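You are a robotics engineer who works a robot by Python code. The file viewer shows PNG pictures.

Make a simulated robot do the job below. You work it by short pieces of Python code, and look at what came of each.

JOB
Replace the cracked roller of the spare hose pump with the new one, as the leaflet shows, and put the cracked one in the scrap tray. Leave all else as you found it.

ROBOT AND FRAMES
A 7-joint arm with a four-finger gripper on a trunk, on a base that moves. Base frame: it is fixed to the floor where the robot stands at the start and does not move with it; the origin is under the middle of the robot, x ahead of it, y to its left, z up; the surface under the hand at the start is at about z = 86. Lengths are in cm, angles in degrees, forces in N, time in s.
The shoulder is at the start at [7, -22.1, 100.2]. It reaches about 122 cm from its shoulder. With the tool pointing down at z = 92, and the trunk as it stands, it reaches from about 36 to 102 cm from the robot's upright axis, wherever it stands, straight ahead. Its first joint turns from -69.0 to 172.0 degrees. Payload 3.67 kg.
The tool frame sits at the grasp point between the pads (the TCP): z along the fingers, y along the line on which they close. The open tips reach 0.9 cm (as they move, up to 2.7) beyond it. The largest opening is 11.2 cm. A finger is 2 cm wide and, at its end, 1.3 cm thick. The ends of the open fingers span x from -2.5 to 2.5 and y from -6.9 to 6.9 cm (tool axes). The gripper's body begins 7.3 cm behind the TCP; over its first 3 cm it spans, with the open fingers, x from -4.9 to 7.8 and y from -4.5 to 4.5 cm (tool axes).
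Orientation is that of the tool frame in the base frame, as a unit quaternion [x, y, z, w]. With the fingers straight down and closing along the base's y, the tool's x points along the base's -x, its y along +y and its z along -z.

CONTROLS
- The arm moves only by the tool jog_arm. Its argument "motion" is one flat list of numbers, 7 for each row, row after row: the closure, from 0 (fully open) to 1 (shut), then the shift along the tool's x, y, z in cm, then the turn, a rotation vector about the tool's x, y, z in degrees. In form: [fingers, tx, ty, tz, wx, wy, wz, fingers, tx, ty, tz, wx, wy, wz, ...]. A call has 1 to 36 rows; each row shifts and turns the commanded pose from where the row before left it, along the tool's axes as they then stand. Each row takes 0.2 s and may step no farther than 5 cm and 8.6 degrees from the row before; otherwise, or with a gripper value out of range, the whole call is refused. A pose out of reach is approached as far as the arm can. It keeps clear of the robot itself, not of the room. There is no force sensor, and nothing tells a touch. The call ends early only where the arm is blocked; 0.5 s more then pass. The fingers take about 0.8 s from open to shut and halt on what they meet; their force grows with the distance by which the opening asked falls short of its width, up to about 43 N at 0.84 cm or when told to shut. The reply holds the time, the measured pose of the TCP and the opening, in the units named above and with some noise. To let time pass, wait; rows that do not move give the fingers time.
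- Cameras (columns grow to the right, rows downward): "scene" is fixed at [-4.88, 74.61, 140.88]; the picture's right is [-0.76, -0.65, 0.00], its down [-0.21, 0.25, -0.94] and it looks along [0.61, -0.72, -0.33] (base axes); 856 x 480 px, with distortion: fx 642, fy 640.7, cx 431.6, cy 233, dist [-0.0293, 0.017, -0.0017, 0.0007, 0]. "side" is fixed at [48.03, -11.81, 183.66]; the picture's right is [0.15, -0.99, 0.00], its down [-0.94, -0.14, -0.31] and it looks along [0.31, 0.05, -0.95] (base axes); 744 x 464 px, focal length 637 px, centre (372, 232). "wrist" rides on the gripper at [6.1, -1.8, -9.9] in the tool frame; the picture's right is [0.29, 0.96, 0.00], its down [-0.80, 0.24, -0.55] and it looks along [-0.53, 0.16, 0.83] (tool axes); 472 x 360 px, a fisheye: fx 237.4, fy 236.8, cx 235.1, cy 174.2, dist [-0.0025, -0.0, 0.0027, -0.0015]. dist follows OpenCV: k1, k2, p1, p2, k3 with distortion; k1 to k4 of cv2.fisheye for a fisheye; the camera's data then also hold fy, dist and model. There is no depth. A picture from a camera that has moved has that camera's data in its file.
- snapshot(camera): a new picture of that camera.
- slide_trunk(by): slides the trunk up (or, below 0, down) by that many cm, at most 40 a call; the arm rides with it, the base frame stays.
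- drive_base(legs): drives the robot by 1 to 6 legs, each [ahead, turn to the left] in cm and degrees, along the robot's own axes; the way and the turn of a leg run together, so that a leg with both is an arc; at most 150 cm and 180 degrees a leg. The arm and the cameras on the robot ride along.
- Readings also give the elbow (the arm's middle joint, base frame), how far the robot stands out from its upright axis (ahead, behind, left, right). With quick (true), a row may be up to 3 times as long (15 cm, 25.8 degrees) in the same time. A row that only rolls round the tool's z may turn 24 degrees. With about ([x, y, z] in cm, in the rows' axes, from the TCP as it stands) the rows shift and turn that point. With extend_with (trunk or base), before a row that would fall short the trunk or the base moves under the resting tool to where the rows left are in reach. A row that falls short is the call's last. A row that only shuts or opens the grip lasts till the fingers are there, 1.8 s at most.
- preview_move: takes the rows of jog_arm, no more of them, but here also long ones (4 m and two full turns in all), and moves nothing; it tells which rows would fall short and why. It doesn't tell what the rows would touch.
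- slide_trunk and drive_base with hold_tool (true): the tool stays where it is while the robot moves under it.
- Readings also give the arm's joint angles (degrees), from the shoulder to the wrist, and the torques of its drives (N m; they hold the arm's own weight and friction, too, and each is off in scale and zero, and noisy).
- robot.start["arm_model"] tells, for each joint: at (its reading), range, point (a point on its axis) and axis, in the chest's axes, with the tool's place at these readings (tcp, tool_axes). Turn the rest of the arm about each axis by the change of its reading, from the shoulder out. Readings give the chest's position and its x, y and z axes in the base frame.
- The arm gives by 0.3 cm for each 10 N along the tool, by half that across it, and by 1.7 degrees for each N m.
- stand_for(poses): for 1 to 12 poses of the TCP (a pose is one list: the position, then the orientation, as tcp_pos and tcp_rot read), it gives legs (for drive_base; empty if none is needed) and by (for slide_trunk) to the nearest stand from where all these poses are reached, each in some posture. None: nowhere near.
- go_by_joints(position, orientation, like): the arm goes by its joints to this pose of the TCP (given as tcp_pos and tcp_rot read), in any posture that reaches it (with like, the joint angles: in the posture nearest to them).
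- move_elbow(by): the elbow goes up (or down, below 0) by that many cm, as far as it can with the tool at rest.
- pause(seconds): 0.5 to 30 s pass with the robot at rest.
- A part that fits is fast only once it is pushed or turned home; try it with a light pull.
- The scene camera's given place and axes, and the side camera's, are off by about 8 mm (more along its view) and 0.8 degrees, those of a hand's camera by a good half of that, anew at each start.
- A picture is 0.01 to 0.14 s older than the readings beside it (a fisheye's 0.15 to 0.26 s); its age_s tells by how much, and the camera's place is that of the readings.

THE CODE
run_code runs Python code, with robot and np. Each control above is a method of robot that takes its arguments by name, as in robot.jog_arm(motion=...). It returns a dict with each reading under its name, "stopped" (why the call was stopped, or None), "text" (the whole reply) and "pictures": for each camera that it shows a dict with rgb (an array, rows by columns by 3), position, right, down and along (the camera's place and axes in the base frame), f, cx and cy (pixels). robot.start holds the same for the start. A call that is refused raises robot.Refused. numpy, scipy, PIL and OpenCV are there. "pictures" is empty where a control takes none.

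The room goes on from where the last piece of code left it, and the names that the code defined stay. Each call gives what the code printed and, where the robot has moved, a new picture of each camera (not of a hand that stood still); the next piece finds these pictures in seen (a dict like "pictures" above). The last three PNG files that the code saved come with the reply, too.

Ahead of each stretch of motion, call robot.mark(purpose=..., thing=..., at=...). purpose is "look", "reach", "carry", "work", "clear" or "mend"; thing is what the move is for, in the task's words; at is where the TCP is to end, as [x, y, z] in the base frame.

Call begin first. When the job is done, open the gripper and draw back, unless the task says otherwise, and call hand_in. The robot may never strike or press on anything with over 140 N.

Request:
begin()

```text
The code runs in /workdir/runs/start0.
time: 0.0
tcp_pos: [64.79, -28.46, 120.5]
tcp_rot: [0.001, 1.0, -0.001, 0.0]
finger_gap: 11.21
joint angles: [169.6, -11.2, -18.3, 96.6, 14.1, -77.2, -19.6]
joint torques: [27.31, 3.69, -3.33, -10.58, -0.12, -0.04, -0.07]
elbow: [19.79, -13.24, 150.16]
trunk travel left (down, up): [-45.0, 39.0]
robot x, y, heading: [0.43, 0.23, 0.1]
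stands out: [70.3, 28.0, 30.0, 36.2]
chest position: [-0.06, 0.02, 100.14]
chest axes: [[1.0, 0.0, -0.0001], [0.0, 1.0, 0.0003], [0.0001, -0.0003, 1.0]]
at 0 s; pictures: scene, wrist, side
```

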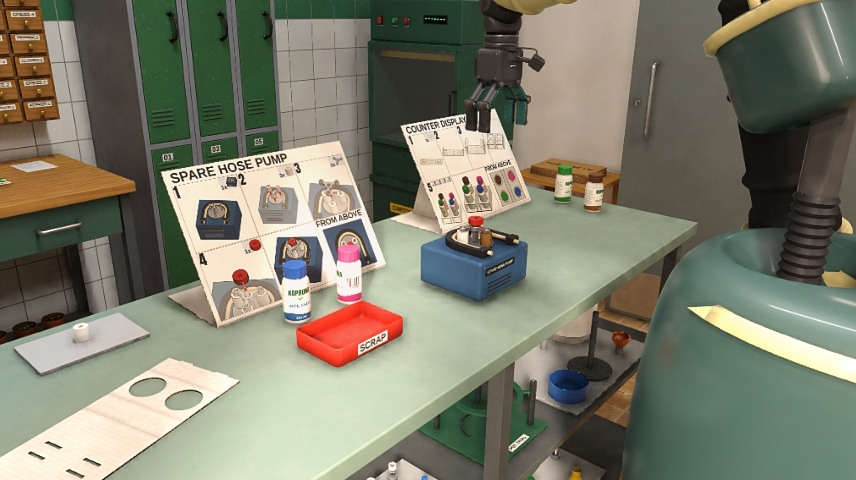

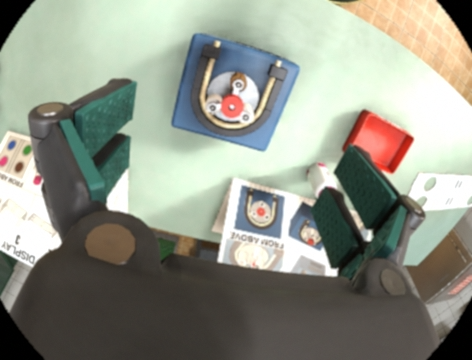

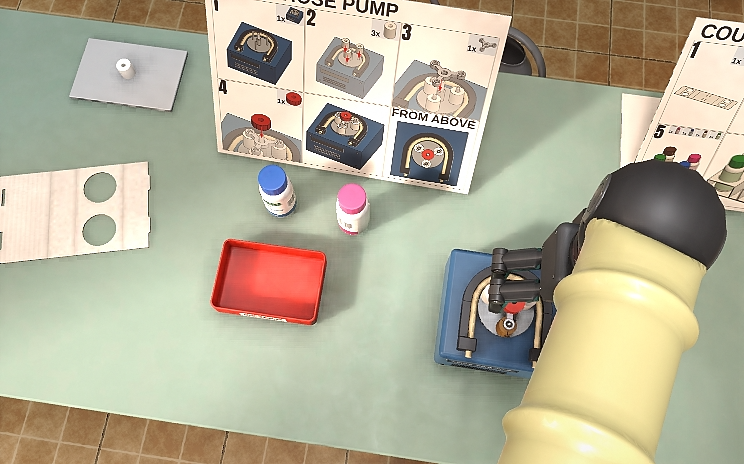

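```python
from PIL import Image
import cv2, os
print(os.getcwd())
print(robot.start.keys())
P=robot.start['pictures']
for k,v in P.items():
    print(k,{a:(b if a!='rgb' else b.shape) for a,b in v.items()})
print(robot.start['arm_model'])
def crop(img,box,s,name):
    im=Image.fromarray(img).crop(box)
    im=im.resize((int(im.width*s),int(im.height*s)),Image.LANCZOS); im.save(name)
crop(P['side']['rgb'],(195,0,525,205),4,'a.png')
crop(P['scene']['rgb'],(150,130,400,340),5,'b.png')
crop(P['scene']['rgb'],(405,195,545,310),8,'c.png')
```

```text
/workdir/runs/start0
dict_keys(['stopped', 'text', 'time', 'tcp_pos', 'tcp_rot', 'finger_gap', 'joint angles', 'joint torques', 'elbow', 'trunk travel left (down, up)', 'robot x, y, heading', 'stands out', 'chest position', 'chest axes', 'pictures', 'arm_model'])
scene {'position': array([ -4.88,  74.61, 140.88]), 'right': array([-0.7604, -0.6495,  0.    ]), 'down': array([-0.2142,  0.2508, -0.944 ]), 'along': array([ 0.6131, -0.7178, -0.3299]), 'f': 642.0, 'cx': 431.6, 'cy': 233.0, 'fy': 640.7, 'dist': array([-0.0293,  0.017 , -0.0017,  0.0007,  0.    ]), 'model': 'radial', 'age_s': 0.084, 'rgb': (480, 856, 3)}
wrist {'position': array([ 58.7 , -30.18, 130.53]), 'right': array([-2.880e-01,  9.576e-01, -8.000e-04]), 'down': array([0.7978, 0.2403, 0.5531]), 'along': array([ 0.5298,  0.1587, -0.8331]), 'f': 237.4, 'cx': 235.1, 'cy': 174.2, 'fy': 236.8, 'dist': array([-0.0025, -0.    ,  0.0027, -0.0015]), 'model': 'fisheye', 'age_s': 0.242, 'rgb': (360, 472, 3)}
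side {'position': array([ 48.03, -11.81, 183.66]), 'right': array([ 0.1475, -0.9891,  0.    ]), 'down': array([-0.9394, -0.1401, -0.3129]), 'along': array([ 0.3095,  0.0462, -0.9498]), 'f': 637.4, 'cx': 372.0, 'cy': 232.0, 'age_s': 0.065, 'rgb': (464, 744, 3)}
{'at': [169.6, -11.16, -18.29, 96.61, 14.08, -77.16, -19.65], 'range': [[-66.0, 170.0], [-23.0, 147.0], [-147.0, 147.0], [2.0, 144.0], [-164.0, 164.0], [-115.0, 115.0], [-172.0, 172.0]], 'point': [[6.99, -13.59, 0.01], [6.99, -22.12, 0.01], [9.75, -19.1, 15.07], [19.65, -13.17, 49.78], [34.79, -17.63, 49.83], [64.76, -28.34, 42.59], [64.76, -28.35, 37.09]], 'axis': [[0.0, -1.0, 0.0003], [0.9836, 0.0, -0.1805], [0.177, 0.1939, 0.9649], [0.2754, 0.9315, -0.2377], [0.9182, -0.3281, -0.2218], [-0.3364, -0.9417, 0.0005], [0.0002, -0.0006, -1.0]], 'slides': [False, False, False, False, False, False, False], 'tcp': [64.77, -28.36, 20.44], 'tool_axes': [[-1.0, 0.0001, -0.0002], [0.0001, 1.0, -0.0006], [0.0002, -0.0006, -1.0]]}
at 0 s; pictures: a.png, b.png, c.png
```

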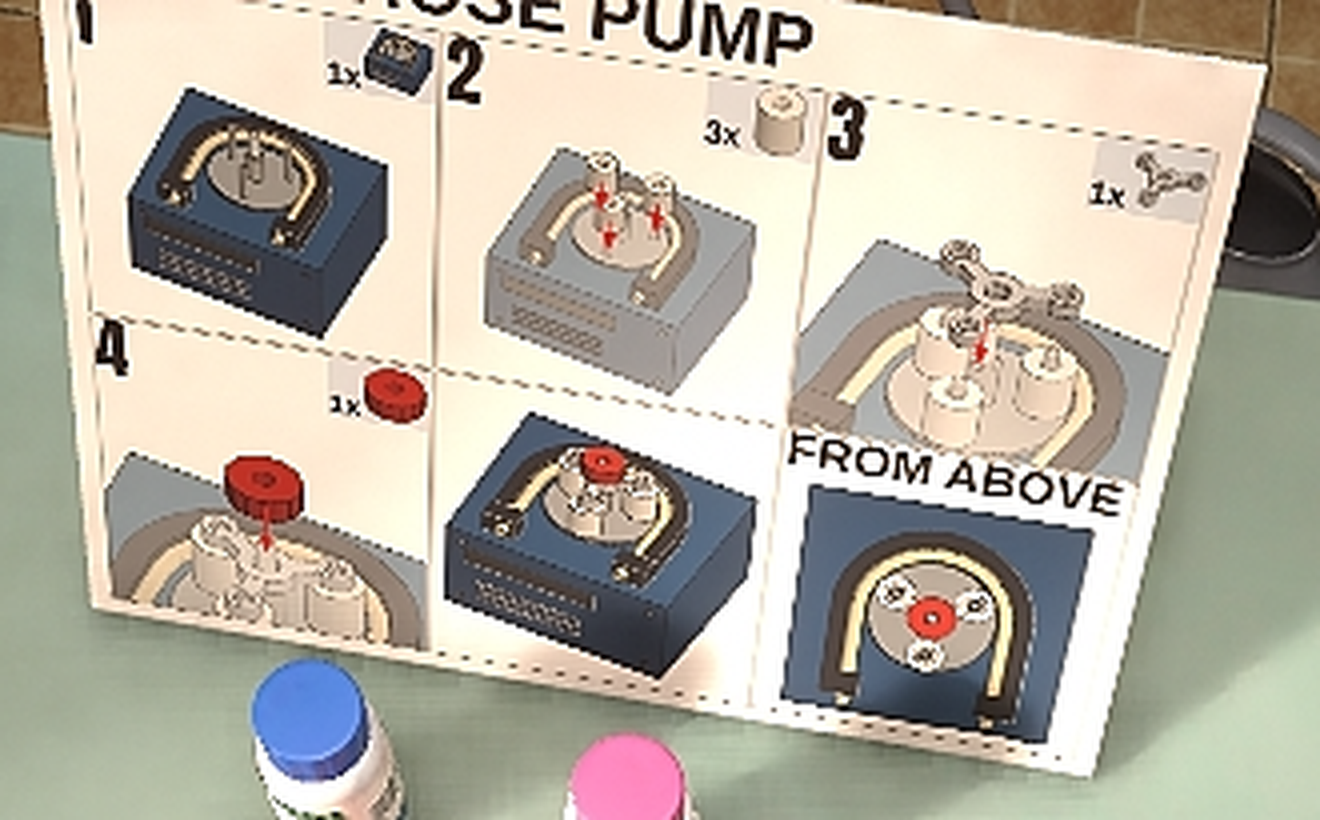

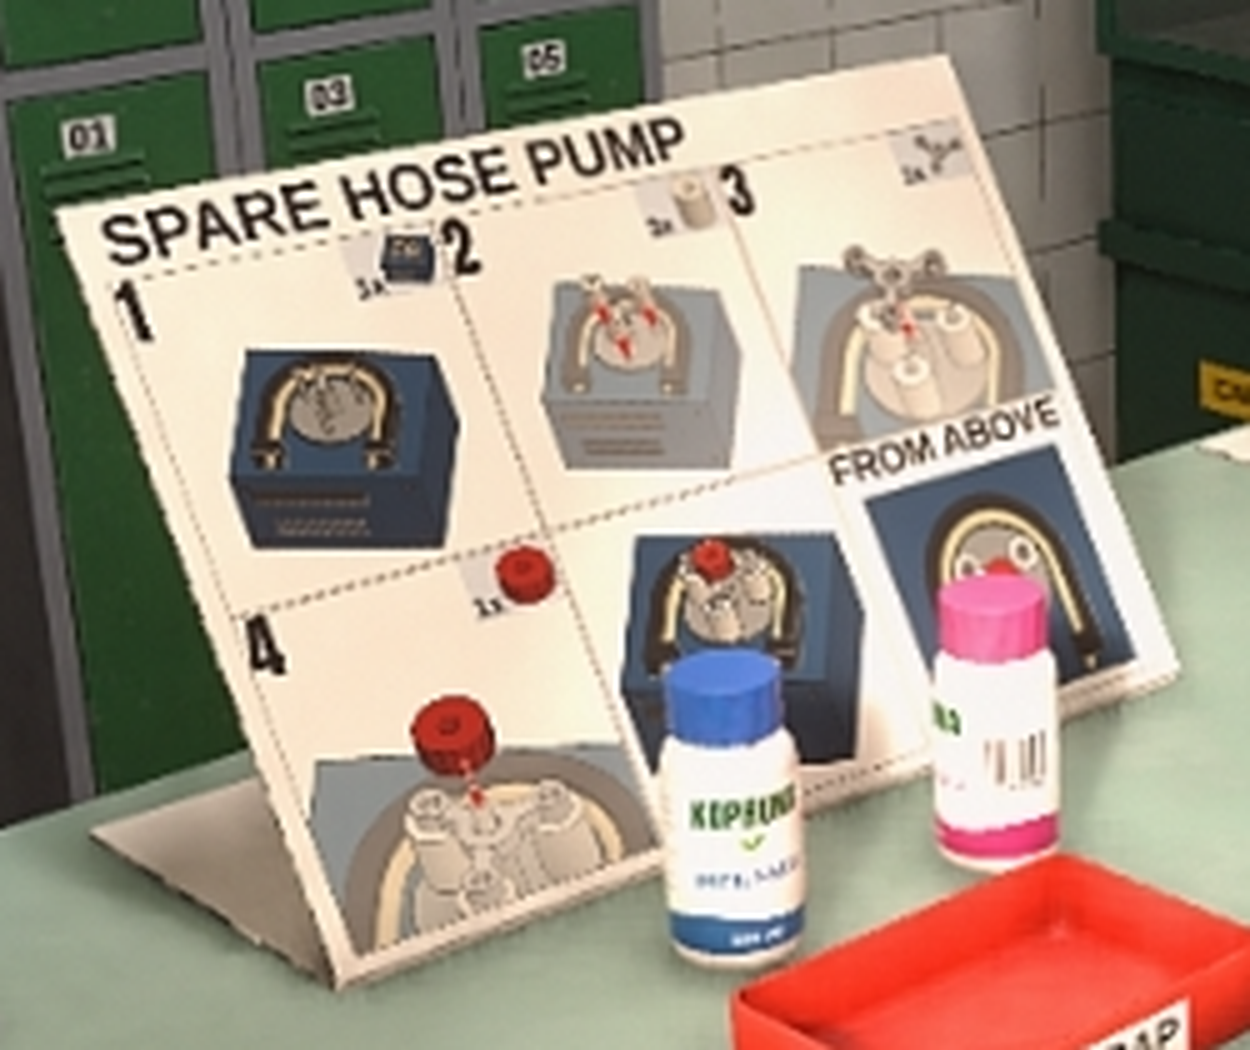

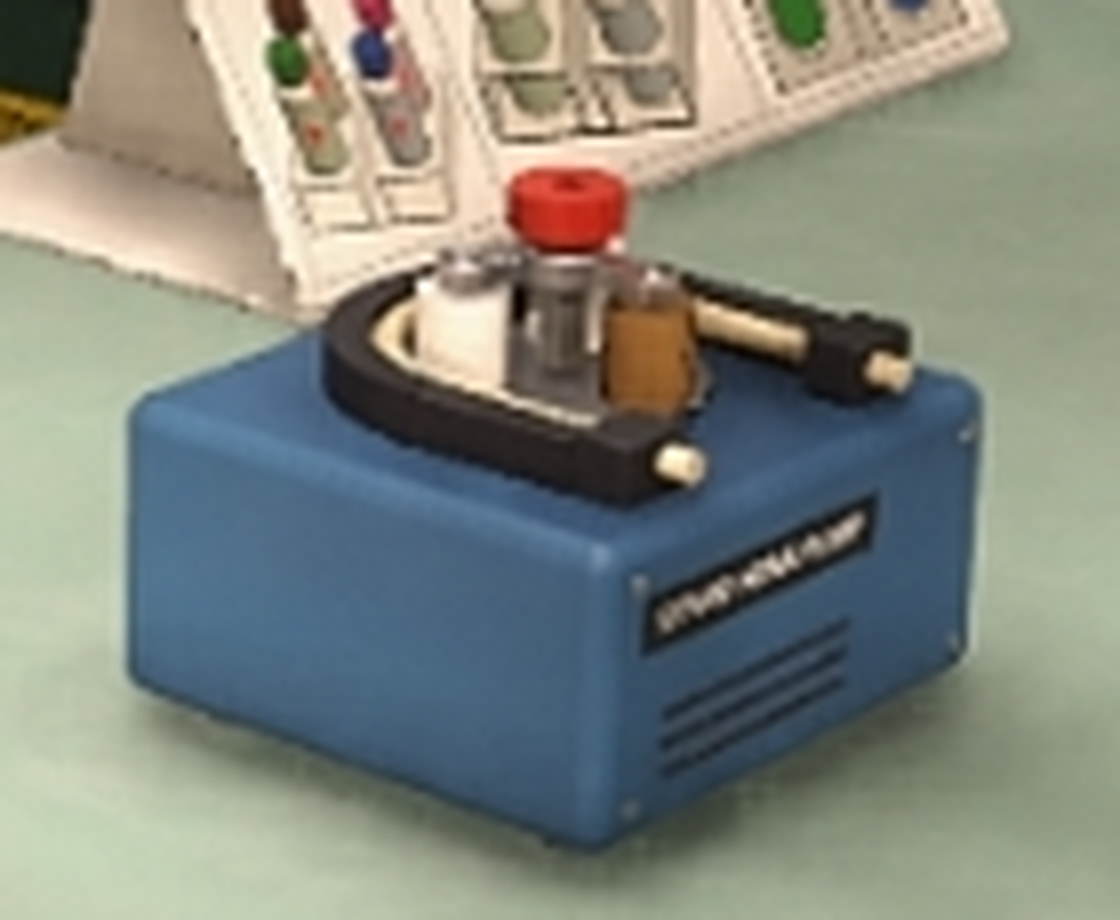

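```python
crop(P['wrist']['rgb'],(165,25,305,160),8,'a.png')
crop(P['side']['rgb'],(425,235,565,385),7,'b.png')
crop(P['side']['rgb'],(60,25,200,125),8,'c.png')
```

```text
at 0 s; pictures: a.png, b.png, c.png
```

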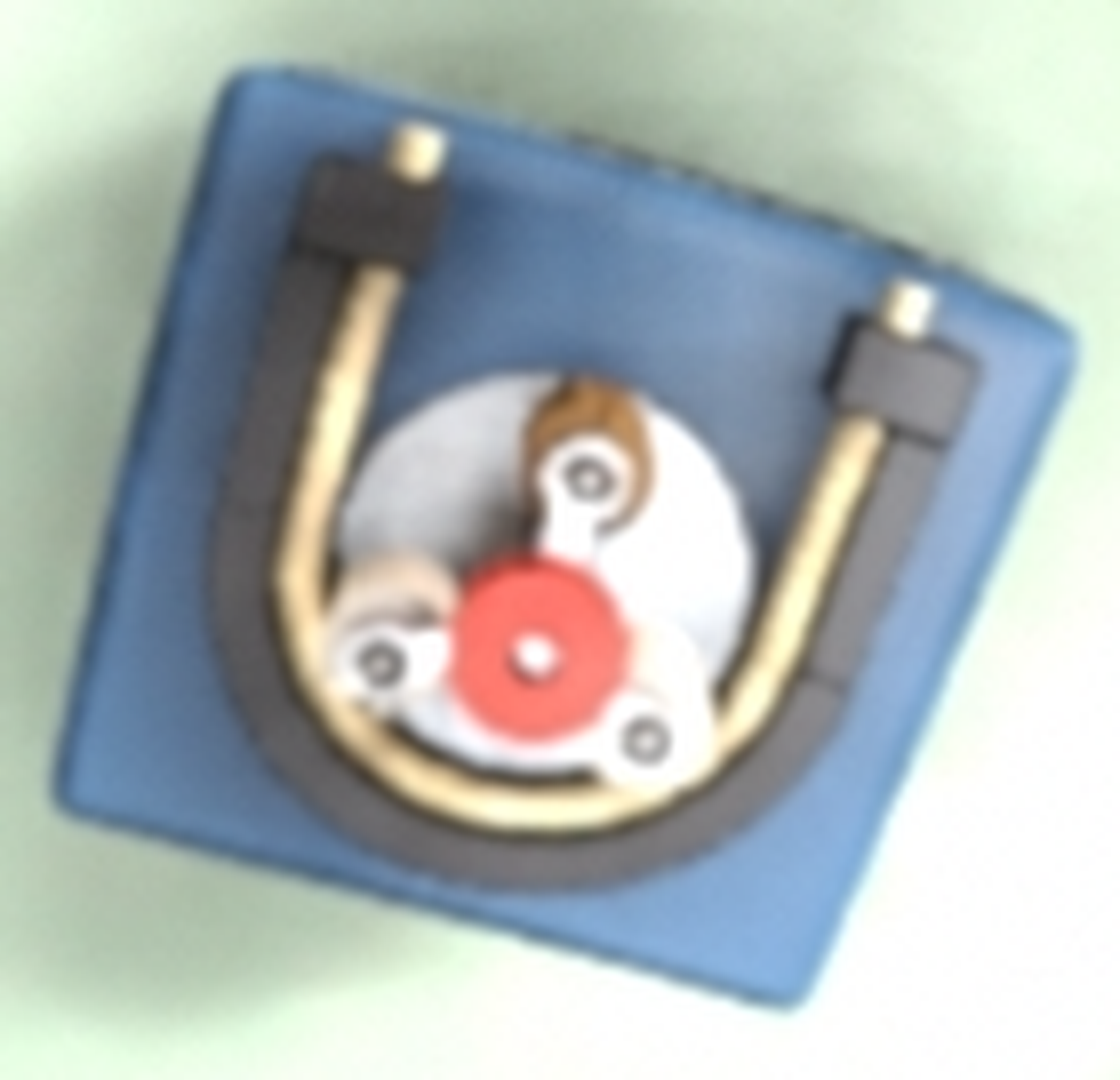

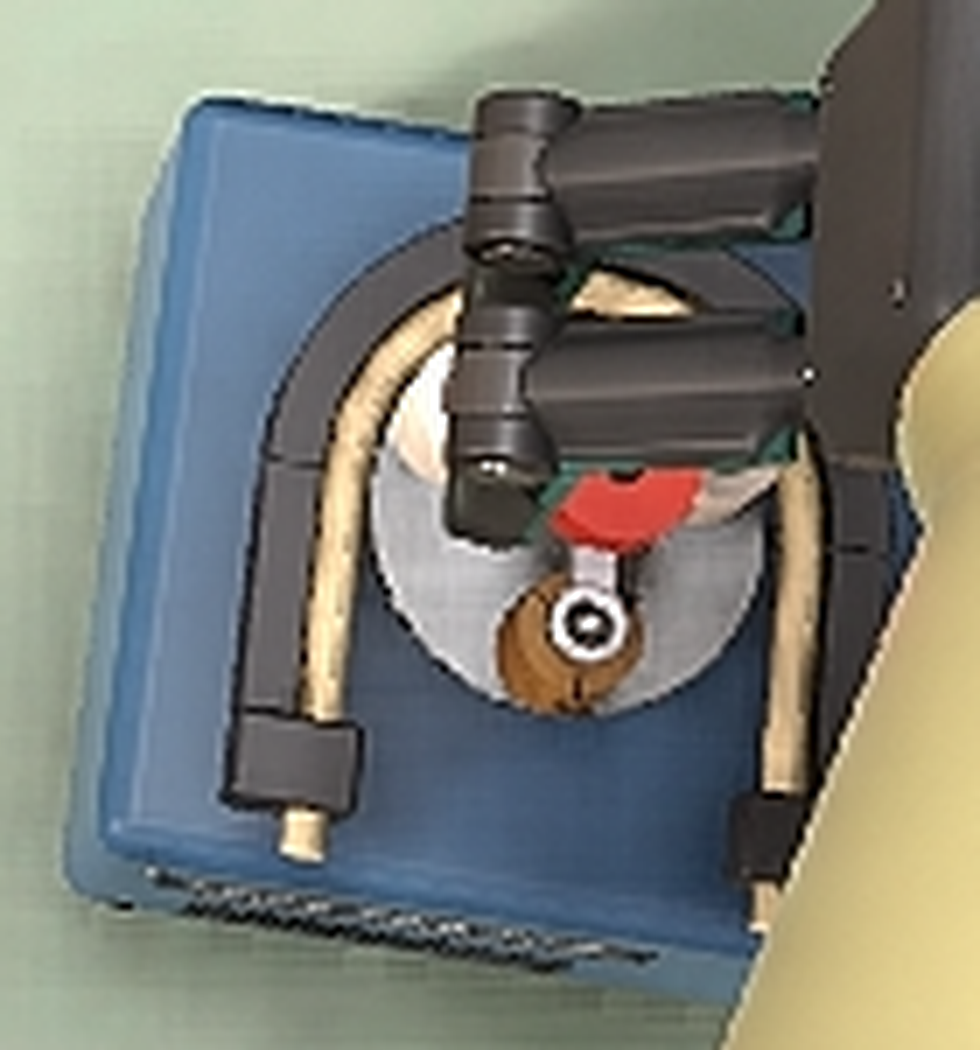

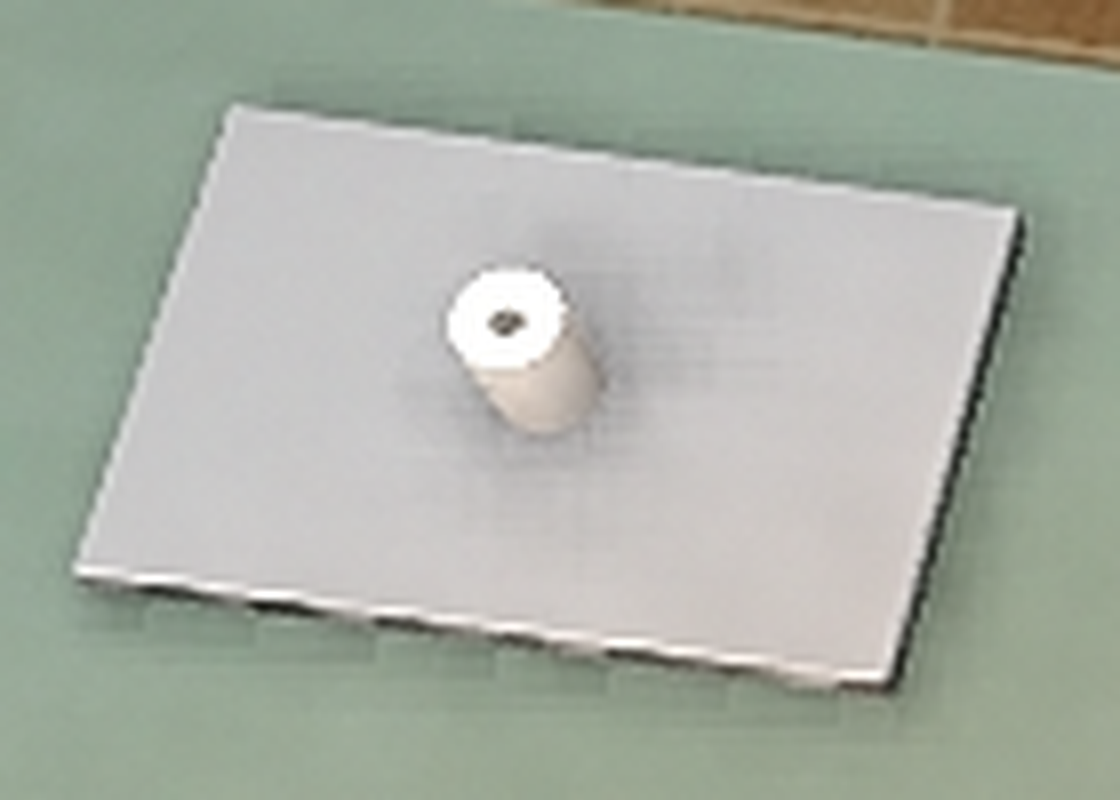

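```python
from scipy.spatial.transform import Rotation as Rot
from scipy.optimize import least_squares
np.set_printoptions(precision=3,suppress=True,linewidth=160)
def Kmat(c): return np.array([[c['f'],0,c['cx']],[0,c.get('fy',c['f']),c['cy']],[0,0,1.]])
def Rc(c):
    M=np.array([c['right'],c['down'],c['along']],float)
    u,s,vt=np.linalg.svd(M); return u@vt
def ray(c,u,v):
    pt=np.array([[[u,v]]],float)
    if c.get('model')=='fisheye':
        n=cv2.fisheye.undistortPoints(pt,Kmat(c),np.array(c['dist'],float))[0,0]
    elif c.get('model')=='radial':
        n=cv2.undistortPoints(pt,Kmat(c),np.array(c['dist'],float))[0,0]
    else:
        n=np.array([(u-c['cx'])/c['f'],(v-c['cy'])/c['f']])
    d=Rc(c).T@np.array([n[0],n[1],1.]); return np.array(c['position'],float),d/np.linalg.norm(d)
def proj(c,X):
    X=np.atleast_2d(np.array(X,float)); q=(X-c['position'])@Rc(c).T
    if c.get('model')=='fisheye':
        r=np.hypot(q[:,0],q[:,1]); th=np.arctan2(r,q[:,2]); k=c['dist']
        td=th*(1+k[0]*th**2+k[1]*th**4+k[2]*th**6+k[3]*th**8)
        s=td/np.maximum(r,1e-9); x=q[:,0]*s; y=q[:,1]*s
    else:
        x=q[:,0]/q[:,2]; y=q[:,1]/q[:,2]
        if c.get('model')=='radial':
            k1,k2,p1,p2,k3=c['dist']; r2=x*x+y*y; f=1+k1*r2+k2*r2*r2+k3*r2**3
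            x,y=x*f+2*p1*x*y+p2*(r2+2*x*x), y*f+p1*(r2+2*y*y)+2*p2*x*y
    return np.stack([c['f']*x+c['cx'],c.get('fy',c['f'])*y+c['cy']],1)
def onz(c,u,v,z):
    o,d=ray(c,u,v); return o+d*(z-o[2])/d[2]
def tri(rs):
    A=np.zeros((3,3));b=np.zeros(3)
    for o,d in rs:
        M=np.eye(3)-np.outer(d,d);A+=M;b+=M@o
    X=np.linalg.solve(A,b)
    return X,[round(float(np.linalg.norm(np.cross(X-o,d))),2) for o,d in rs]
def px(box,s,x,y): return box[0]+x/s-0.5, box[1]+y/s-0.5
sc,wr,sd=P['scene'],P['wrist'],P['side']
bs=(405,195);bw=(165,25);bd=(425,235)
print('cap top',tri([ray(sc,*px(bs,8,569,182)),ray(wr,*px(bw,8,535,657)),ray(sd,*px(bd,7,627,466))]))
print('pin near',tri([ray(sc,*px(bs,8,654,276)),ray(wr,*px(bw,8,591,479)),ray(sd,*px(bd,7,590,623))]))
print('pin left',tri([ray(sc,*px(bs,8,464,262)),ray(wr,*px(bw,8,646,741))]))
print('hose L',tri([ray(sc,*px(bs,8,686,467)),ray(wr,*px(bw,8,912,290)),ray(sd,*px(bd,7,302,855))]))
print('hose R',tri([ray(sc,*px(bs,8,895,374)),ray(wr,*px(bw,8,420,130))]))
print('corner near L',tri([ray(sc,*px(bs,8,598,550)),ray(wr,*px(bw,8,1066,335)),ray(sd,*px(bd,7,112,830))]))
print('corner far L',tri([ray(sc,*px(bs,8,138,405)),ray(wr,*px(bw,8,795,1000)),ray(sd,*px(bd,7,200,110))]))
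print('new roller top',tri([ray(sc,80.5,326),ray(sd,*px((60,25),8,506,322))]))
for p in [(233,105),(1020,210),(890,682),(75,572)]: print(onz(sd,*px((60,25),8,*p),86.5))
for p in [(224,239),(326,253),(316,323),(211,308)]: print('tray',onz(sd,*p,89))
s=[robot.snapshot(camera='side') for i in range(2)]
print(s[0].keys(), s[0]['text'])
print(np.abs(s[0]['pictures']['side']['rgb'].astype(float)-s[1]['pictures']['side']['rgb']).mean())
```

```text
cap top (array([ 68.77 , -27.567, 100.109]), [1.35, 0.93, 0.45])
pin near (array([ 65.954, -27.451,  98.306]), [1.31, 0.96, 0.4])
pin left (array([ 70.427, -24.882,  98.173]), [1.1, 1.1])
hose L (array([ 61.24 , -22.736,  95.677]), [1.5, 1.04, 0.49])
hose R (array([ 61.261, -31.689,  95.756]), [1.34, 1.34])
corner near L (array([ 61.234, -19.241,  94.468]), [1.56, 1.25, 0.32])
corner far L (array([ 76.461, -19.392,  94.167]), [1.37, 1.02, 0.37])
new roller top (array([102.373,  39.529,  90.082]), [0.72, 0.72])
[108.346  48.306  86.5  ]
[108.281  30.3    86.5  ]
[96.414 30.267 86.5  ]
[96.419 48.315 86.5  ]
tray [74.338 15.429 89.   ]
tray [74.443 -0.675 89.   ]
tray [63.49  -1.047 89.   ]
tray [63.395 14.974 89.   ]
dict_keys(['stopped', 'text', 'taken', 'pictures']) taken
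0.7670646783463108
at 0 s; pictures: none, as the robot has not moved
```

```python
def qd(yaw,tilt=0):
    # tool down; yaw about base z (0: tool y = base y)
    return (Rot.from_euler('z',yaw,degrees=True)*Rot.from_quat([0,1,0,0]))
def pose(p,yaw): return list(map(float,p))+list(map(float,qd(yaw).as_quat()))
for yw in (0,30,60):
    r=robot.stand_for(poses=[pose([68.8,-27.5,100],0),pose([66,-27.5,112],0),pose([69,7,94],0),pose([102.4,39.5,90.5],yw),pose([102.4,39.5,100],yw),pose([62,-10,89],0)])
    print(yw,r)
for p in [(0,397),(250,432),(490,462)]: print('edge',onz(sd,*p,86))
def avg(cam,n=6):
    L=[robot.snapshot(camera=cam)['pictures'][cam] for i in range(n)]
    c=dict(L[0]); c['rgb']=np.mean([l['rgb'].astype(float) for l in L],0).round().astype(np.uint8)
    for k in ('position','right','down','along'): c[k]=np.mean([l[k] for l in L],0)
    if cam=='wrist': print('pos sd',np.std([l['position'] for l in L],0),np.std([l['along'] for l in L],0))
    return c
V={}
V[0]={k:avg(k) for k in ('scene','side','wrist')}
crop(V[0]['scene']['rgb'],(450,20,560,145),8,'a.png')
crop(V[0]['side']['rgb'],(390,25,510,125),10,'b.png')
crop(V[0]['wrist']['rgb'],(0,0,472,360),3,'c.png')
```

```text
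0 {'stopped': None, 'text': 'legs: [[0.0, 63.4], [33.54, 0.0], [0.0, -48.4]]\nby: 10.0', 'legs': [[0.0, 63.4], [33.54, 0.0], [0.0, -48.4]], 'by': 10.0, 'pictures': {}}
30 {'stopped': None, 'text': 'legs: [[0.0, 63.4], [33.54, 0.0], [0.0, -48.4]]\nby: 10.0', 'legs': [[0.0, 63.4], [33.54, 0.0], [0.0, -48.4]], 'by': 10.0, 'pictures': {}}
60 {'stopped': None, 'text': 'legs: [[0.0, 63.4], [33.54, 0.0], [0.0, -48.4]]\nby: 10.0', 'legs': [[0.0, 63.4], [33.54, 0.0], [0.0, -48.4]], 'by': 10.0, 'pictures': {}}
edge [46.156 43.819 86.   ]
edge [46.771  6.038 86.   ]
edge [ 47.83  -29.039  86.   ]
pos sd [0. 0. 0.] [0. 0. 0.]
at 0 s; pictures: scene, wrist, side, a.png, b.png, c.png
```

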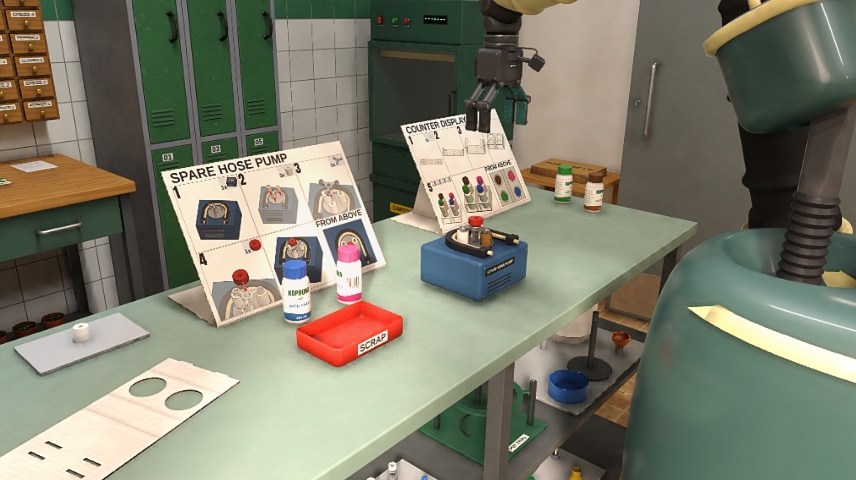

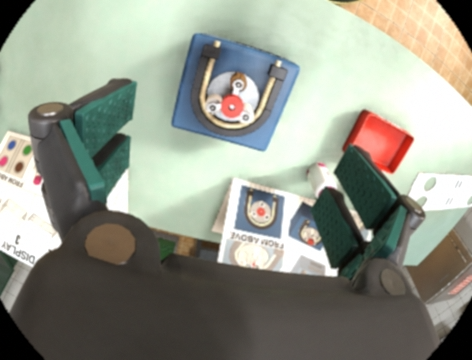

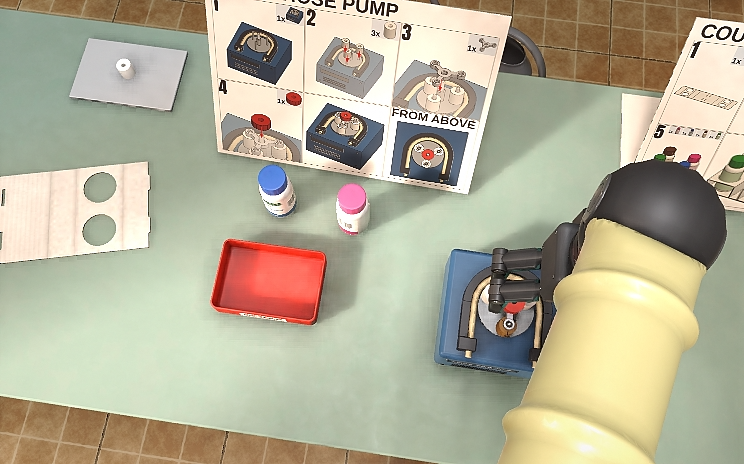

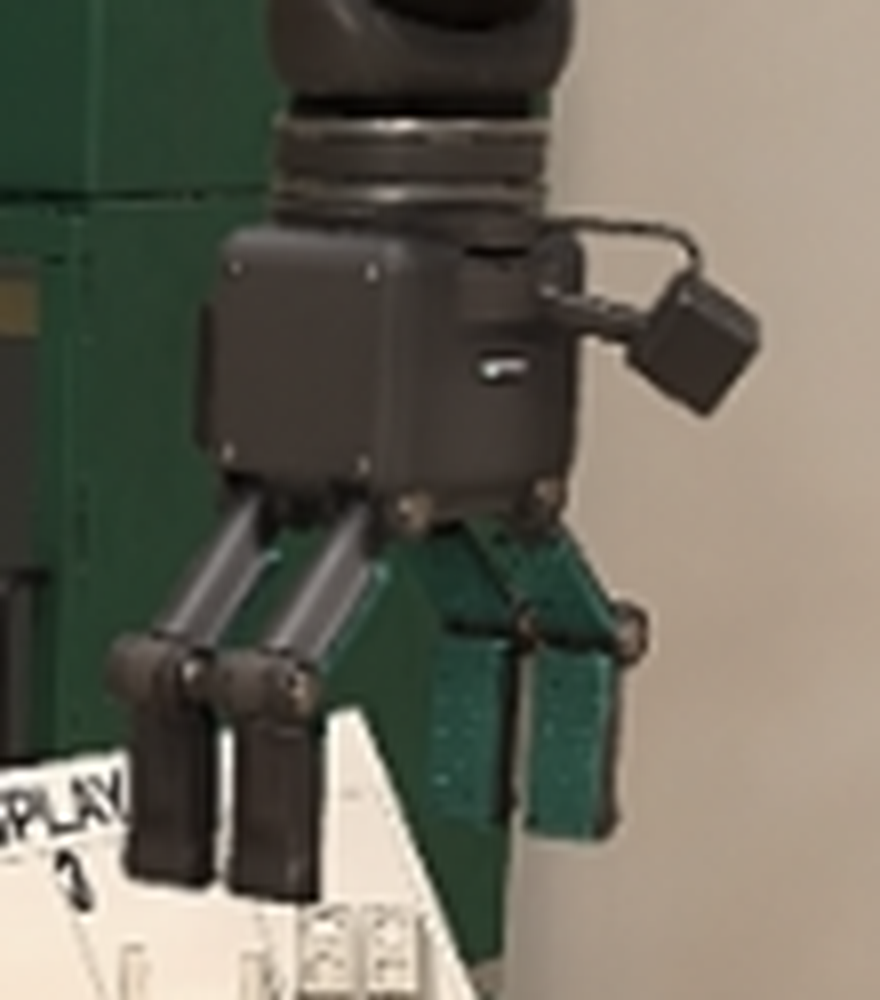

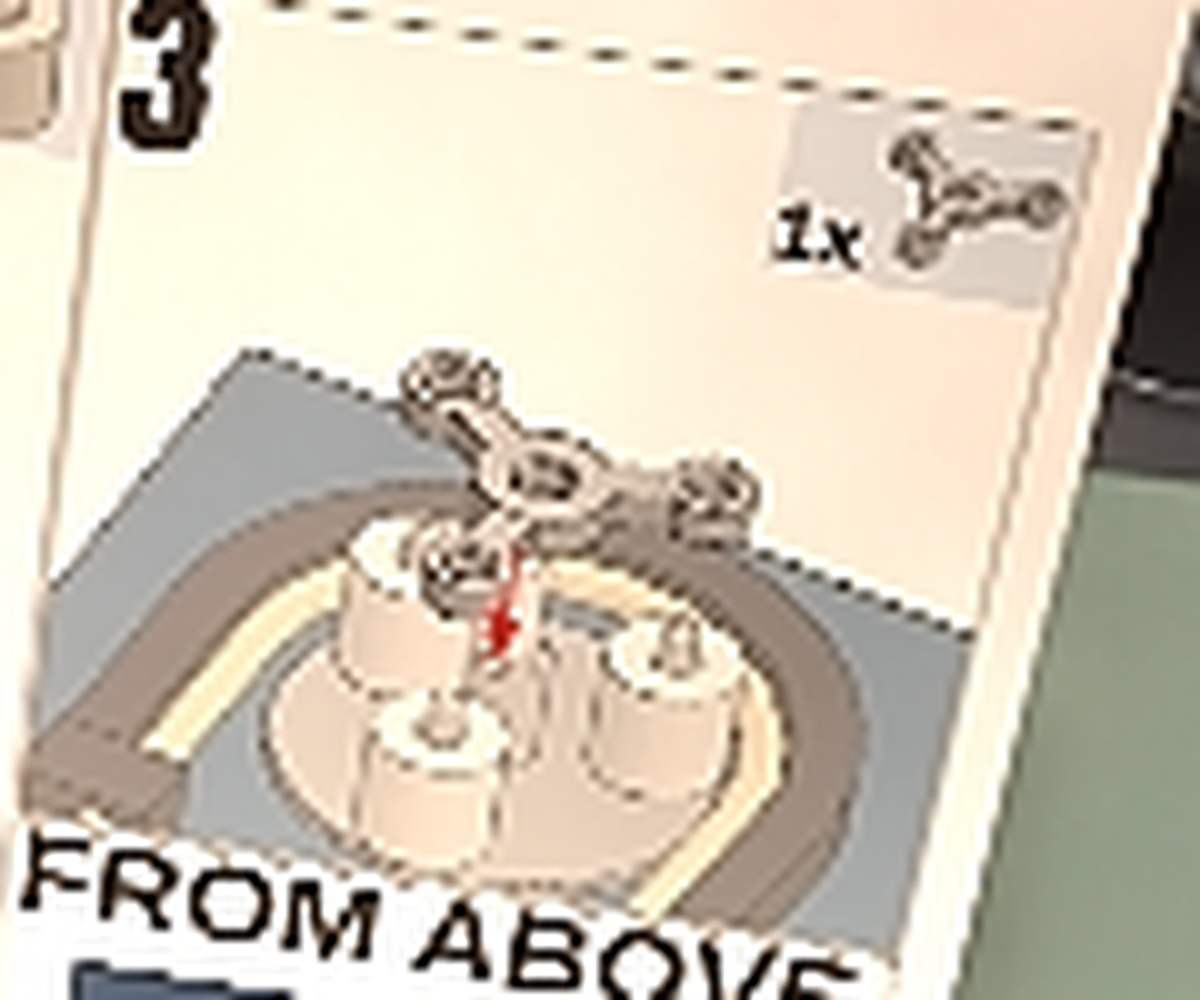

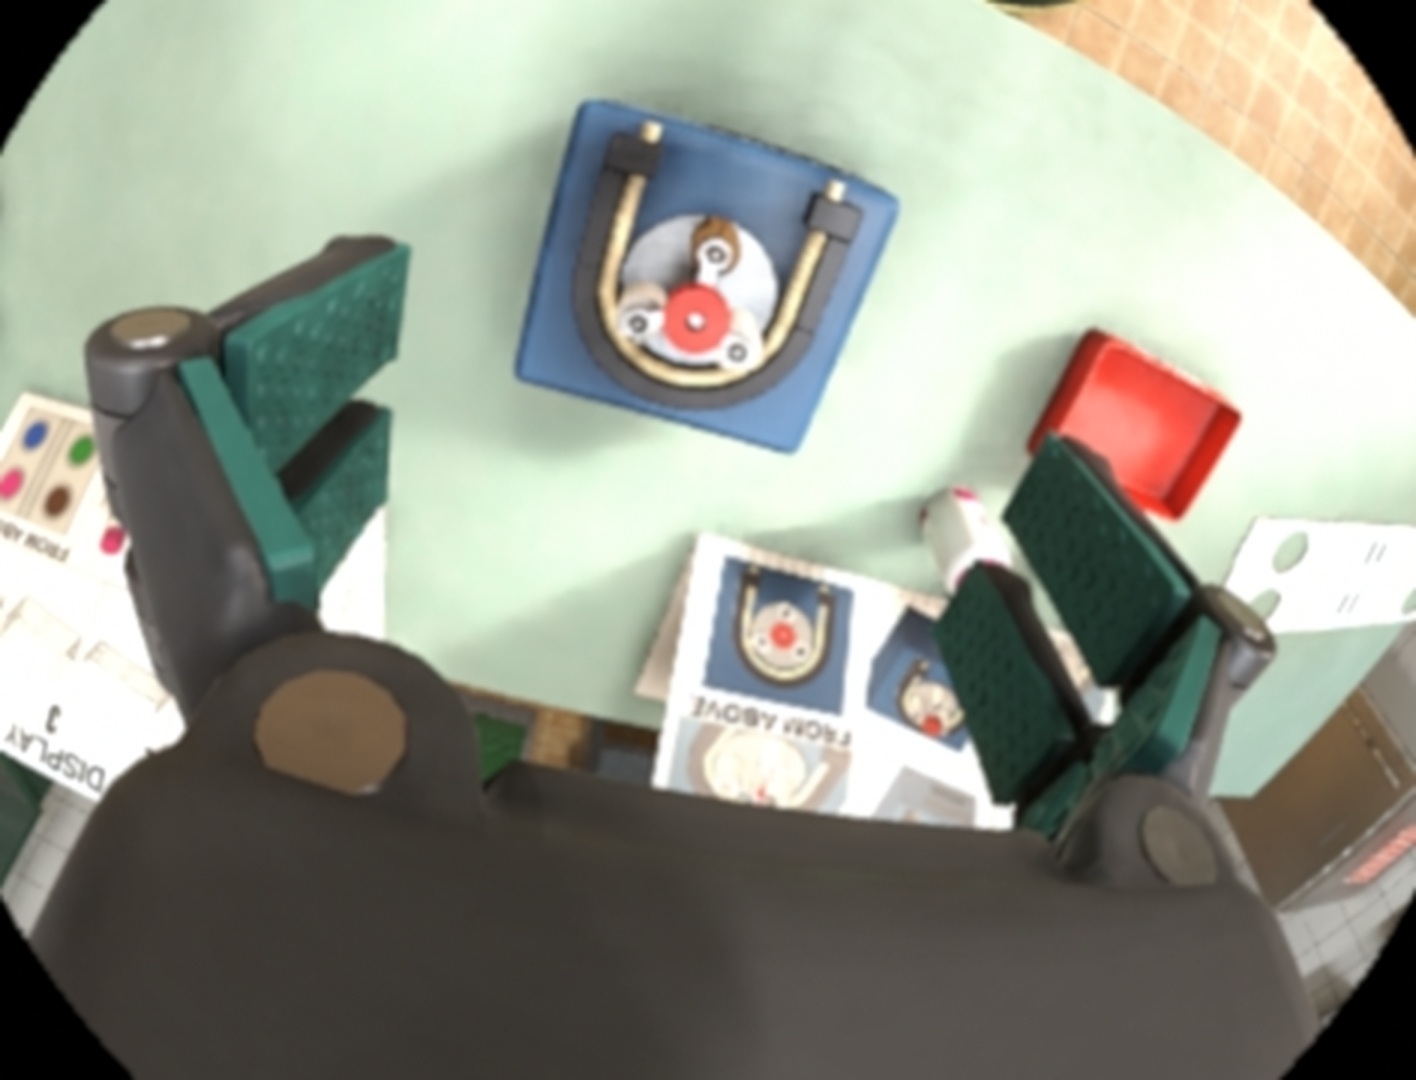

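```python
AM=robot.start['arm_model']
at=np.array(AM['at']);rng=np.array(AM['range']);pts=np.array(AM['point']);axs=np.array(AM['axis'])
def fk(q):
    R=np.eye(3);t=np.zeros(3);J=[]
    for i in range(7):
        J.append(R@pts[i]+t)
        Ri=Rot.from_rotvec(axs[i]/np.linalg.norm(axs[i])*np.radians(q[i]-at[i])).as_matrix()
        t=t+R@(pts[i]-Ri@pts[i]);R=R@Ri
    return R@np.array(AM['tcp'])+t,R@np.array(AM['tool_axes']).T,J
def ik(p,Rm,base,q0,h=100.14):
    Rb=Rot.from_euler('z',base[2],degrees=True).as_matrix()
    pl=Rb.T@(np.array(p)-[base[0],base[1],h]);Rl=Rb.T@Rm
    def f(q):
        a,b,_=fk(q);return np.r_[a-pl,Rot.from_matrix(b@Rl.T).as_rotvec()*30,(q-q0)*0.002]
    s=least_squares(f,np.clip(q0,rng[:,0]+3.1,rng[:,1]-3.1),bounds=(rng[:,0]+3,rng[:,1]-3))
    return s.x,np.linalg.norm(s.fun[:6]),Rb@fk(s.x)[2][3]+[base[0],base[1],h]
for base in [(0,0,55),(7.6,3.1,45),(11.5,3.6,35),(9.5,2.5,30)]:
    print(base);q=at.copy()
    for p,yw in [([64.8,-28.4,120.5],0),([68.8,-27.5,101],0),([62,-10,89],0),([69,7,92],0),([80,32,105],20),([102.4,39.5,90],30),([102.4,39.5,98],30),([66,-27.5,99],0)]:
        q,e,el=ik(p,qd(yw).as_matrix(),base,q);print('  ',p,q.round(0),round(e,2),el.round(0))
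print('leaflet',tri([ray(sc,219,327),ray(sd,217,152)]),tri([ray(sc,386,264),ray(sd,468,193)]),tri([ray(sc,339,141),ray(sd,511,16)]),onz(sc,161,171,108))
print('bottles',tri([ray(sc,294.5,265),ray(sd,272,178)]),tri([ray(sc,348.5,249),ray(sd,352,196)]))
print(robot.preview_move(motion=[0,-4,1,10,0,0,0]))
```

```text
(0, 0, 55)
   [64.8, -28.4, 120.5] [167.  -4. -93. 109.  13. -76. -42.] 0.0 [ 29.   2. 151.]
   [68.8, -27.5, 101] [164.   7. -86. 121.  19. -53. -43.] 0.0 [ 38.  -1. 149.]
   [62, -10, 89] [159.   0. -66. 140.  33. -36. -37.] 0.0 [ 37.   7. 148.]
   [69, 7, 92] [151.  -9. -53. 128.  39. -48. -21.] 0.0 [ 33.  18. 144.]
   [80, 32, 105] [144. -12. -45.  92.  35. -71. -13.] 0.0 [ 34.  24. 140.]
   [102.4, 39.5, 90] [118.   9. -43.  51.  34. -75. -15.] 0.0 [ 57.  25. 121.]
   [102.4, 39.5, 98] [121.  10. -44.  46.  33. -82. -13.] 0.0 [ 57.  24. 124.]
   [66, -27.5, 99] [162.   6. -88. 125.  23. -51. -48.] 0.0 [ 39.   1. 149.]
(7.6, 3.1, 45)
   [64.8, -28.4, 120.5] [167. -12. -88. 115.  14. -76. -47.] 0.0 [ 32.   6. 150.]
   [68.8, -27.5, 101] [163.  -1. -80. 128.  22. -52. -49.] 0.0 [ 41.   2. 150.]
   [62, -10, 89] [145. -13. -68. 141.  48. -52. -55.] 3.95 [ 44.  20. 142.]
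   [69, 7, 92] [155. -20. -43. 135.  43. -48. -24.] 0.0 [ 34.  20. 144.]
   [80, 32, 105] [152. -20. -31.  99.  33. -68. -10.] 0.0 [ 35.  22. 142.]
   [102.4, 39.5, 90] [124.  -3. -32.  64.  30. -68. -14.] 0.0 [ 59.  25. 127.]
   [102.4, 39.5, 98] [128.  -3. -33.  60.  29. -75. -12.] 0.0 [ 58.  24. 129.]
   [66, -27.5, 99] [167.  -1. -80. 132.  18. -48. -46.] 0.0 [ 39.  -1. 151.]
(11.5, 3.6, 35)
   [64.8, -28.4, 120.5] [167. -18. -80. 118.  16. -78. -49.] 0.0 [ 33.   7. 149.]
   [68.8, -27.5, 101] [161.  -9. -72. 131.  26. -54. -52.] 0.0 [ 42.   3. 149.]
   [62, -10, 89] [152. -20. -53. 141.  44. -51. -46.] 5.38 [ 42.  17. 143.]
   [69, 7, 92] [164. -20. -24. 135.  36. -44. -12.] 0.0 [ 34.  12. 147.]
   [80, 32, 105] [158. -20. -13.  98.  26. -65.  -1.] 0.0 [ 38.  16. 144.]
   [102.4, 39.5, 90] [127.  -9. -16.  64.  20. -66.  -6.] 0.0 [ 61.  20. 128.]
   [102.4, 39.5, 98] [130.  -9. -17.  60.  19. -73.  -6.] 0.0 [ 60.  19. 131.]
   [66, -27.5, 99] [167.  -7. -69. 135.  20. -48. -47.] 0.0 [ 39.  -1. 151.]
(9.5, 2.5, 30)
   [64.8, -28.4, 120.5] [167. -19. -72. 116.  19. -78. -46.] 0.0 [ 31.   5. 149.]
   [68.8, -27.5, 101] [159. -11. -64. 129.  29. -55. -49.] 0.0 [ 40.   2. 148.]
   [62, -10, 89] [158. -20. -40. 141.  42. -45. -39.] 2.67 [ 37.  11. 145.]
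   [69, 7, 92] [163. -20. -17. 130.  35. -44.  -8.] 0.0 [ 33.  10. 146.]
   [80, 32, 105] [155. -20.  -7.  92.  23. -66.   2.] 0.0 [ 38.  14. 143.]
   [102.4, 39.5, 90] [122. -11. -12.  52.  17. -71.  -3.] 0.0 [ 61.  17. 124.]
   [102.4, 39.5, 98] [125. -10. -12.  48.  16. -78.  -2.] 0.0 [ 61.  16. 126.]
   [66, -27.5, 99] [167.  -8. -59. 133.  20. -49. -41.] 0.0 [ 36.  -3. 150.]
leaflet (array([90.178, 21.043, 86.894]), [0.66, 0.66]) (array([ 89.405, -21.181,  86.404]), [0.82, 0.82]) (array([104.38 , -21.788, 112.369]), [0.59, 0.59]) [127.025  10.204 108.   ]
bottles (array([82.99 ,  8.739, 97.011]), [0.75, 0.75]) (array([81.941, -3.421, 96.928]), [0.72, 0.72])
{'stopped': None, 'text': 'every row is in reach', 'every row is in reach': '', 'pictures': {}}
at 0 s; pictures: scene, wrist, side
```

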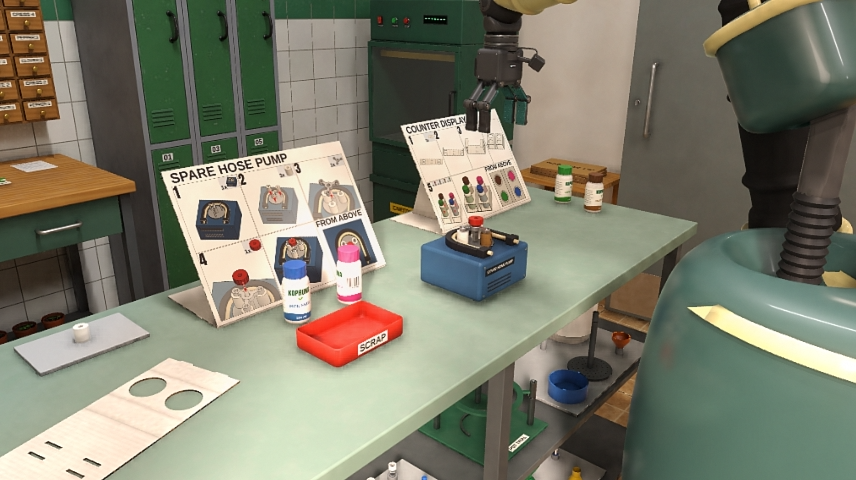

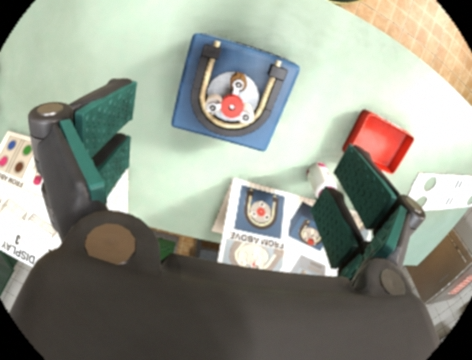

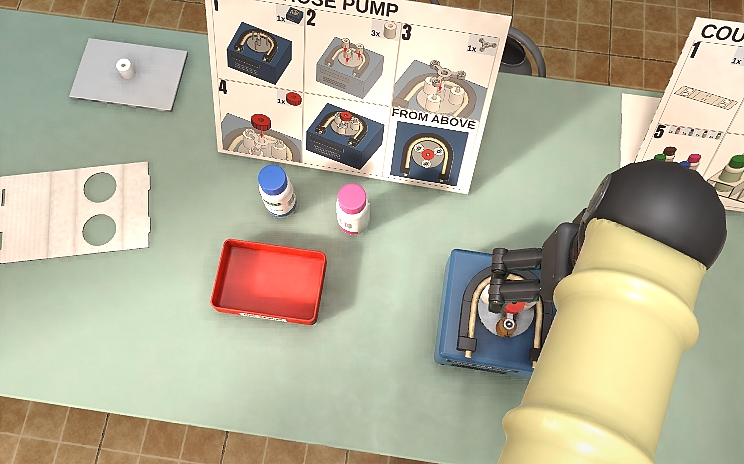

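```python
def show(r):
    print({k:r[k] for k in ('stopped','time','tcp_pos','tcp_rot','finger_gap') if k in r})
    print(' q',r['joint angles'],'tau',r['joint torques'],'chest',r['chest position'])
robot.mark(purpose='reach',thing='red cap of the spare hose pump',at=[64.8,-28.4,120.5])
r=robot.drive_base(legs=[[0,55]],hold_tool=True)
print(r['text'])
```

```text
time: 8.5
tcp_pos: [65.21, -27.84, 120.65]
tcp_rot: [-0.006, 1.0, 0.001, 0.002]
finger_gap: 11.21
joint angles: [170.0, -4.1, -90.7, 109.3, 10.5, -75.1, -38.6]
joint torques: [8.31, -23.42, -2.82, -10.21, -0.14, 0.05, -0.02]
elbow: [27.05, 0.3, 151.54]
trunk travel left (down, up): [-45.0, 39.0]
robot x, y, heading: [-0.14, -0.08, 55.5]
stands out: [28.0, 28.0, 30.0, 75.7]
chest position: [-0.03, 0.02, 100.16]
chest axes: [[0.5648, 0.8252, 0.0], [-0.8252, 0.5648, 0.0005], [0.0004, -0.0003, 1.0]]
at 9 s; pictures: scene, wrist, side
```

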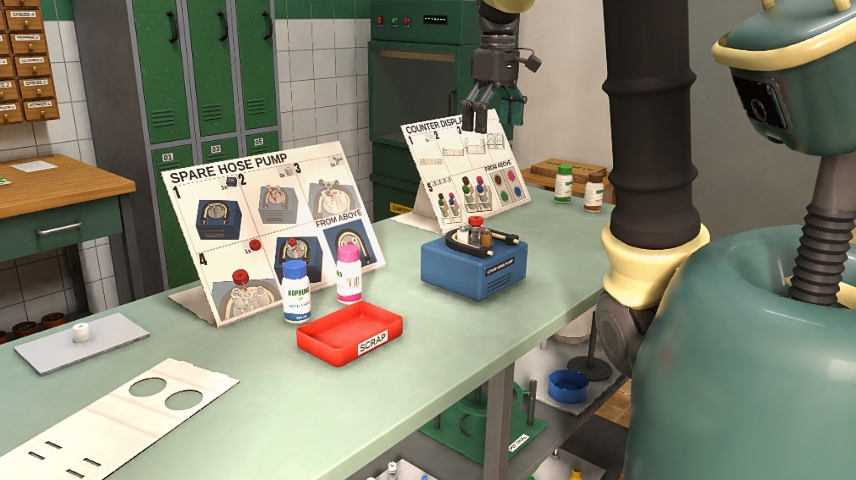

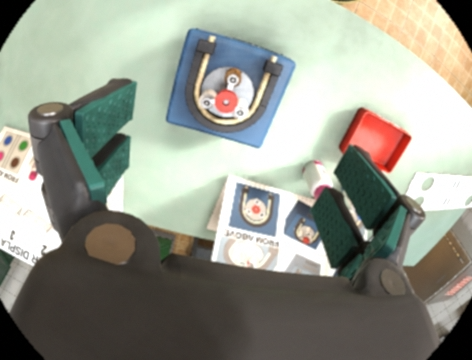

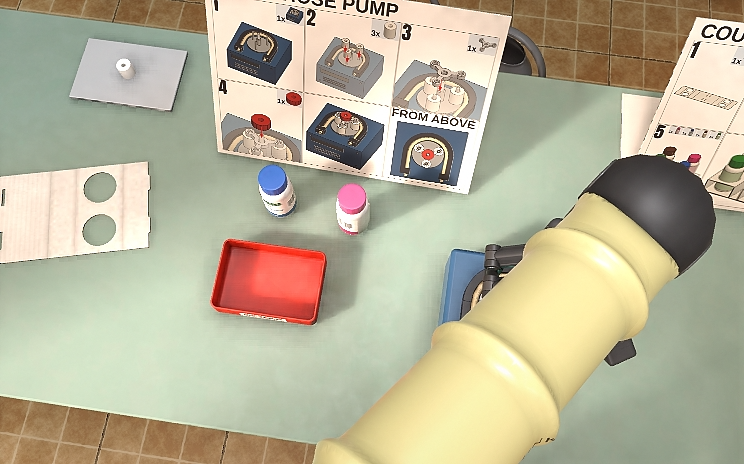

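```python
from scipy.spatial.transform import Slerp
V[1]={k:avg(k,4) for k in ('scene','side','wrist')}
V[1]['r']=r
class S: pass
S.p=np.array(r['tcp_pos'],float);S.R=Rot.from_quat(r['tcp_rot']);S.c=0.0;S.log=[]
def rows_for(way):
    # way: list of (pos, Rot, closure) - one per row
    p,R=S.p.copy(),S.R;m=[]
    for (p2,R2,c) in way:
        d=R.inv().apply(np.array(p2,float)-p);w=np.degrees((R.inv()*R2).as_rotvec())
        m+=[float(c),*map(float,d),*map(float,w)];p,R=np.array(p2,float),R2
    return m
def line(p0,R0,c0,p1,R1,c1,n,ease=True):
    out=[];sl=Slerp([0,1],Rot.concatenate([R0,R1]))
    for i in range(1,n+1):
        t=i/n;s=(0.5*t+0.5*(t*t*(3-2*t))) if ease else t
        out.append((np.array(p0)+(np.array(p1,float)-p0)*s,sl(min(s,1.0)),c0+(c1-c0)*t))
    return out
def run(way):
    r=robot.jog_arm(motion=rows_for(way))
    S.p,S.R,S.c=np.array(way[-1][0],float),way[-1][1],way[-1][2]
    e=np.array(r['tcp_pos'])-S.p;er=np.degrees((Rot.from_quat(r['tcp_rot'])*S.R.inv()).as_rotvec())
    S.log.append((S.p.copy(),S.R,r));S.r=r
    show(r);print(' cmd',S.p,'err',e,'rot err',er)
    return r
def go(p,R=None,c=None,step=3.0,n=None):
    R=S.R if R is None else R;c=S.c if c is None else c
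    if n is None:
        n=int(max(1,np.ceil(np.linalg.norm(np.array(p)-S.p)/step),np.ceil(np.degrees((S.R.inv()*R).magnitude())/6)))
    return run(line(S.p,S.R,S.c,p,R,c,n))
def grab(i,cams=('scene','wrist'),n=4):
    V[i]={k:avg(k,n) for k in cams};V[i]['r']=S.r;V[i]['p']=S.p.copy();V[i]['R']=S.R
robot.mark(purpose='reach',thing='red cap',at=[68.4,-27.8,110.5])
r=go([68.4,-27.8,110.5],qd(0),0.5)
print(r['text'])
grab(2)
w=V[2]['wrist'];print({k:v for k,v in w.items() if k!='rgb'})
print({k:v for k,v in r['pictures']['wrist'].items() if k!='rgb'} if r['pictures'] else None)
crop(w['rgb'],(100,20,380,260),5,'a.png')
crop(V[2]['scene']['rgb'],(420,90,550,260),7,'b.png')
```

```text
pos sd [0. 0. 0.] [0. 0. 0.]
{'stopped': None, 'time': 9.9, 'tcp_pos': [68.28, -27.69, 110.45], 'tcp_rot': [-0.002, 1.0, 0.002, -0.003], 'finger_gap': 5.54}
 q [153.6, 2.7, -97.8, 114.8, 28.4, -69.3, -54.4] tau [15.12, -26.38, -7.83, -8.88, -0.03, 0.04, -0.04] chest [-0.05, 0.03, 100.14]
 cmd [ 68.4 -27.8 110.5] err [-0.12  0.11 -0.05] rot err [0.229 0.344 0.229]
time: 9.9
tcp_pos: [68.28, -27.69, 110.45]
tcp_rot: [-0.002, 1.0, 0.002, -0.003]
finger_gap: 5.54
joint angles: [153.6, 2.7, -97.8, 114.8, 28.4, -69.3, -54.4]
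joint torques: [15.12, -26.38, -7.83, -8.88, -0.03, 0.04, -0.04]
elbow: [39.91, 8.56, 146.79]
joints allow a turn about the tool's z of: [260.0, -130.0]
trunk travel left (down, up): [-45.0, 39.0]
robot x, y, heading: [-0.14, -0.09, 55.5]
stands out: [38.3, 28.0, 30.0, 78.0]
chest position: [-0.05, 0.03, 100.14]
chest axes: [[0.5651, 0.825, -0.0001], [-0.825, 0.5651, 0.0003], [0.0003, -0.0001, 1.0]]
pos sd [0. 0. 0.] [0. 0. 0.]
{'position': array([ 62.22, -29.65, 120.48]), 'right': array([-0.292,  0.956,  0.004]), 'down': array([0.799, 0.242, 0.551]), 'along': array([ 0.526,  0.164, -0.834]), 'f': 237.4, 'cx': 235.1, 'cy': 174.2, 'fy': 236.8, 'dist': array([-0.003, -0.   ,  0.003, -0.002]), 'model': 'fisheye', 'age_s': 0.237}
None
at 10 s; pictures: scene, wrist, side, a.png, b.png
```

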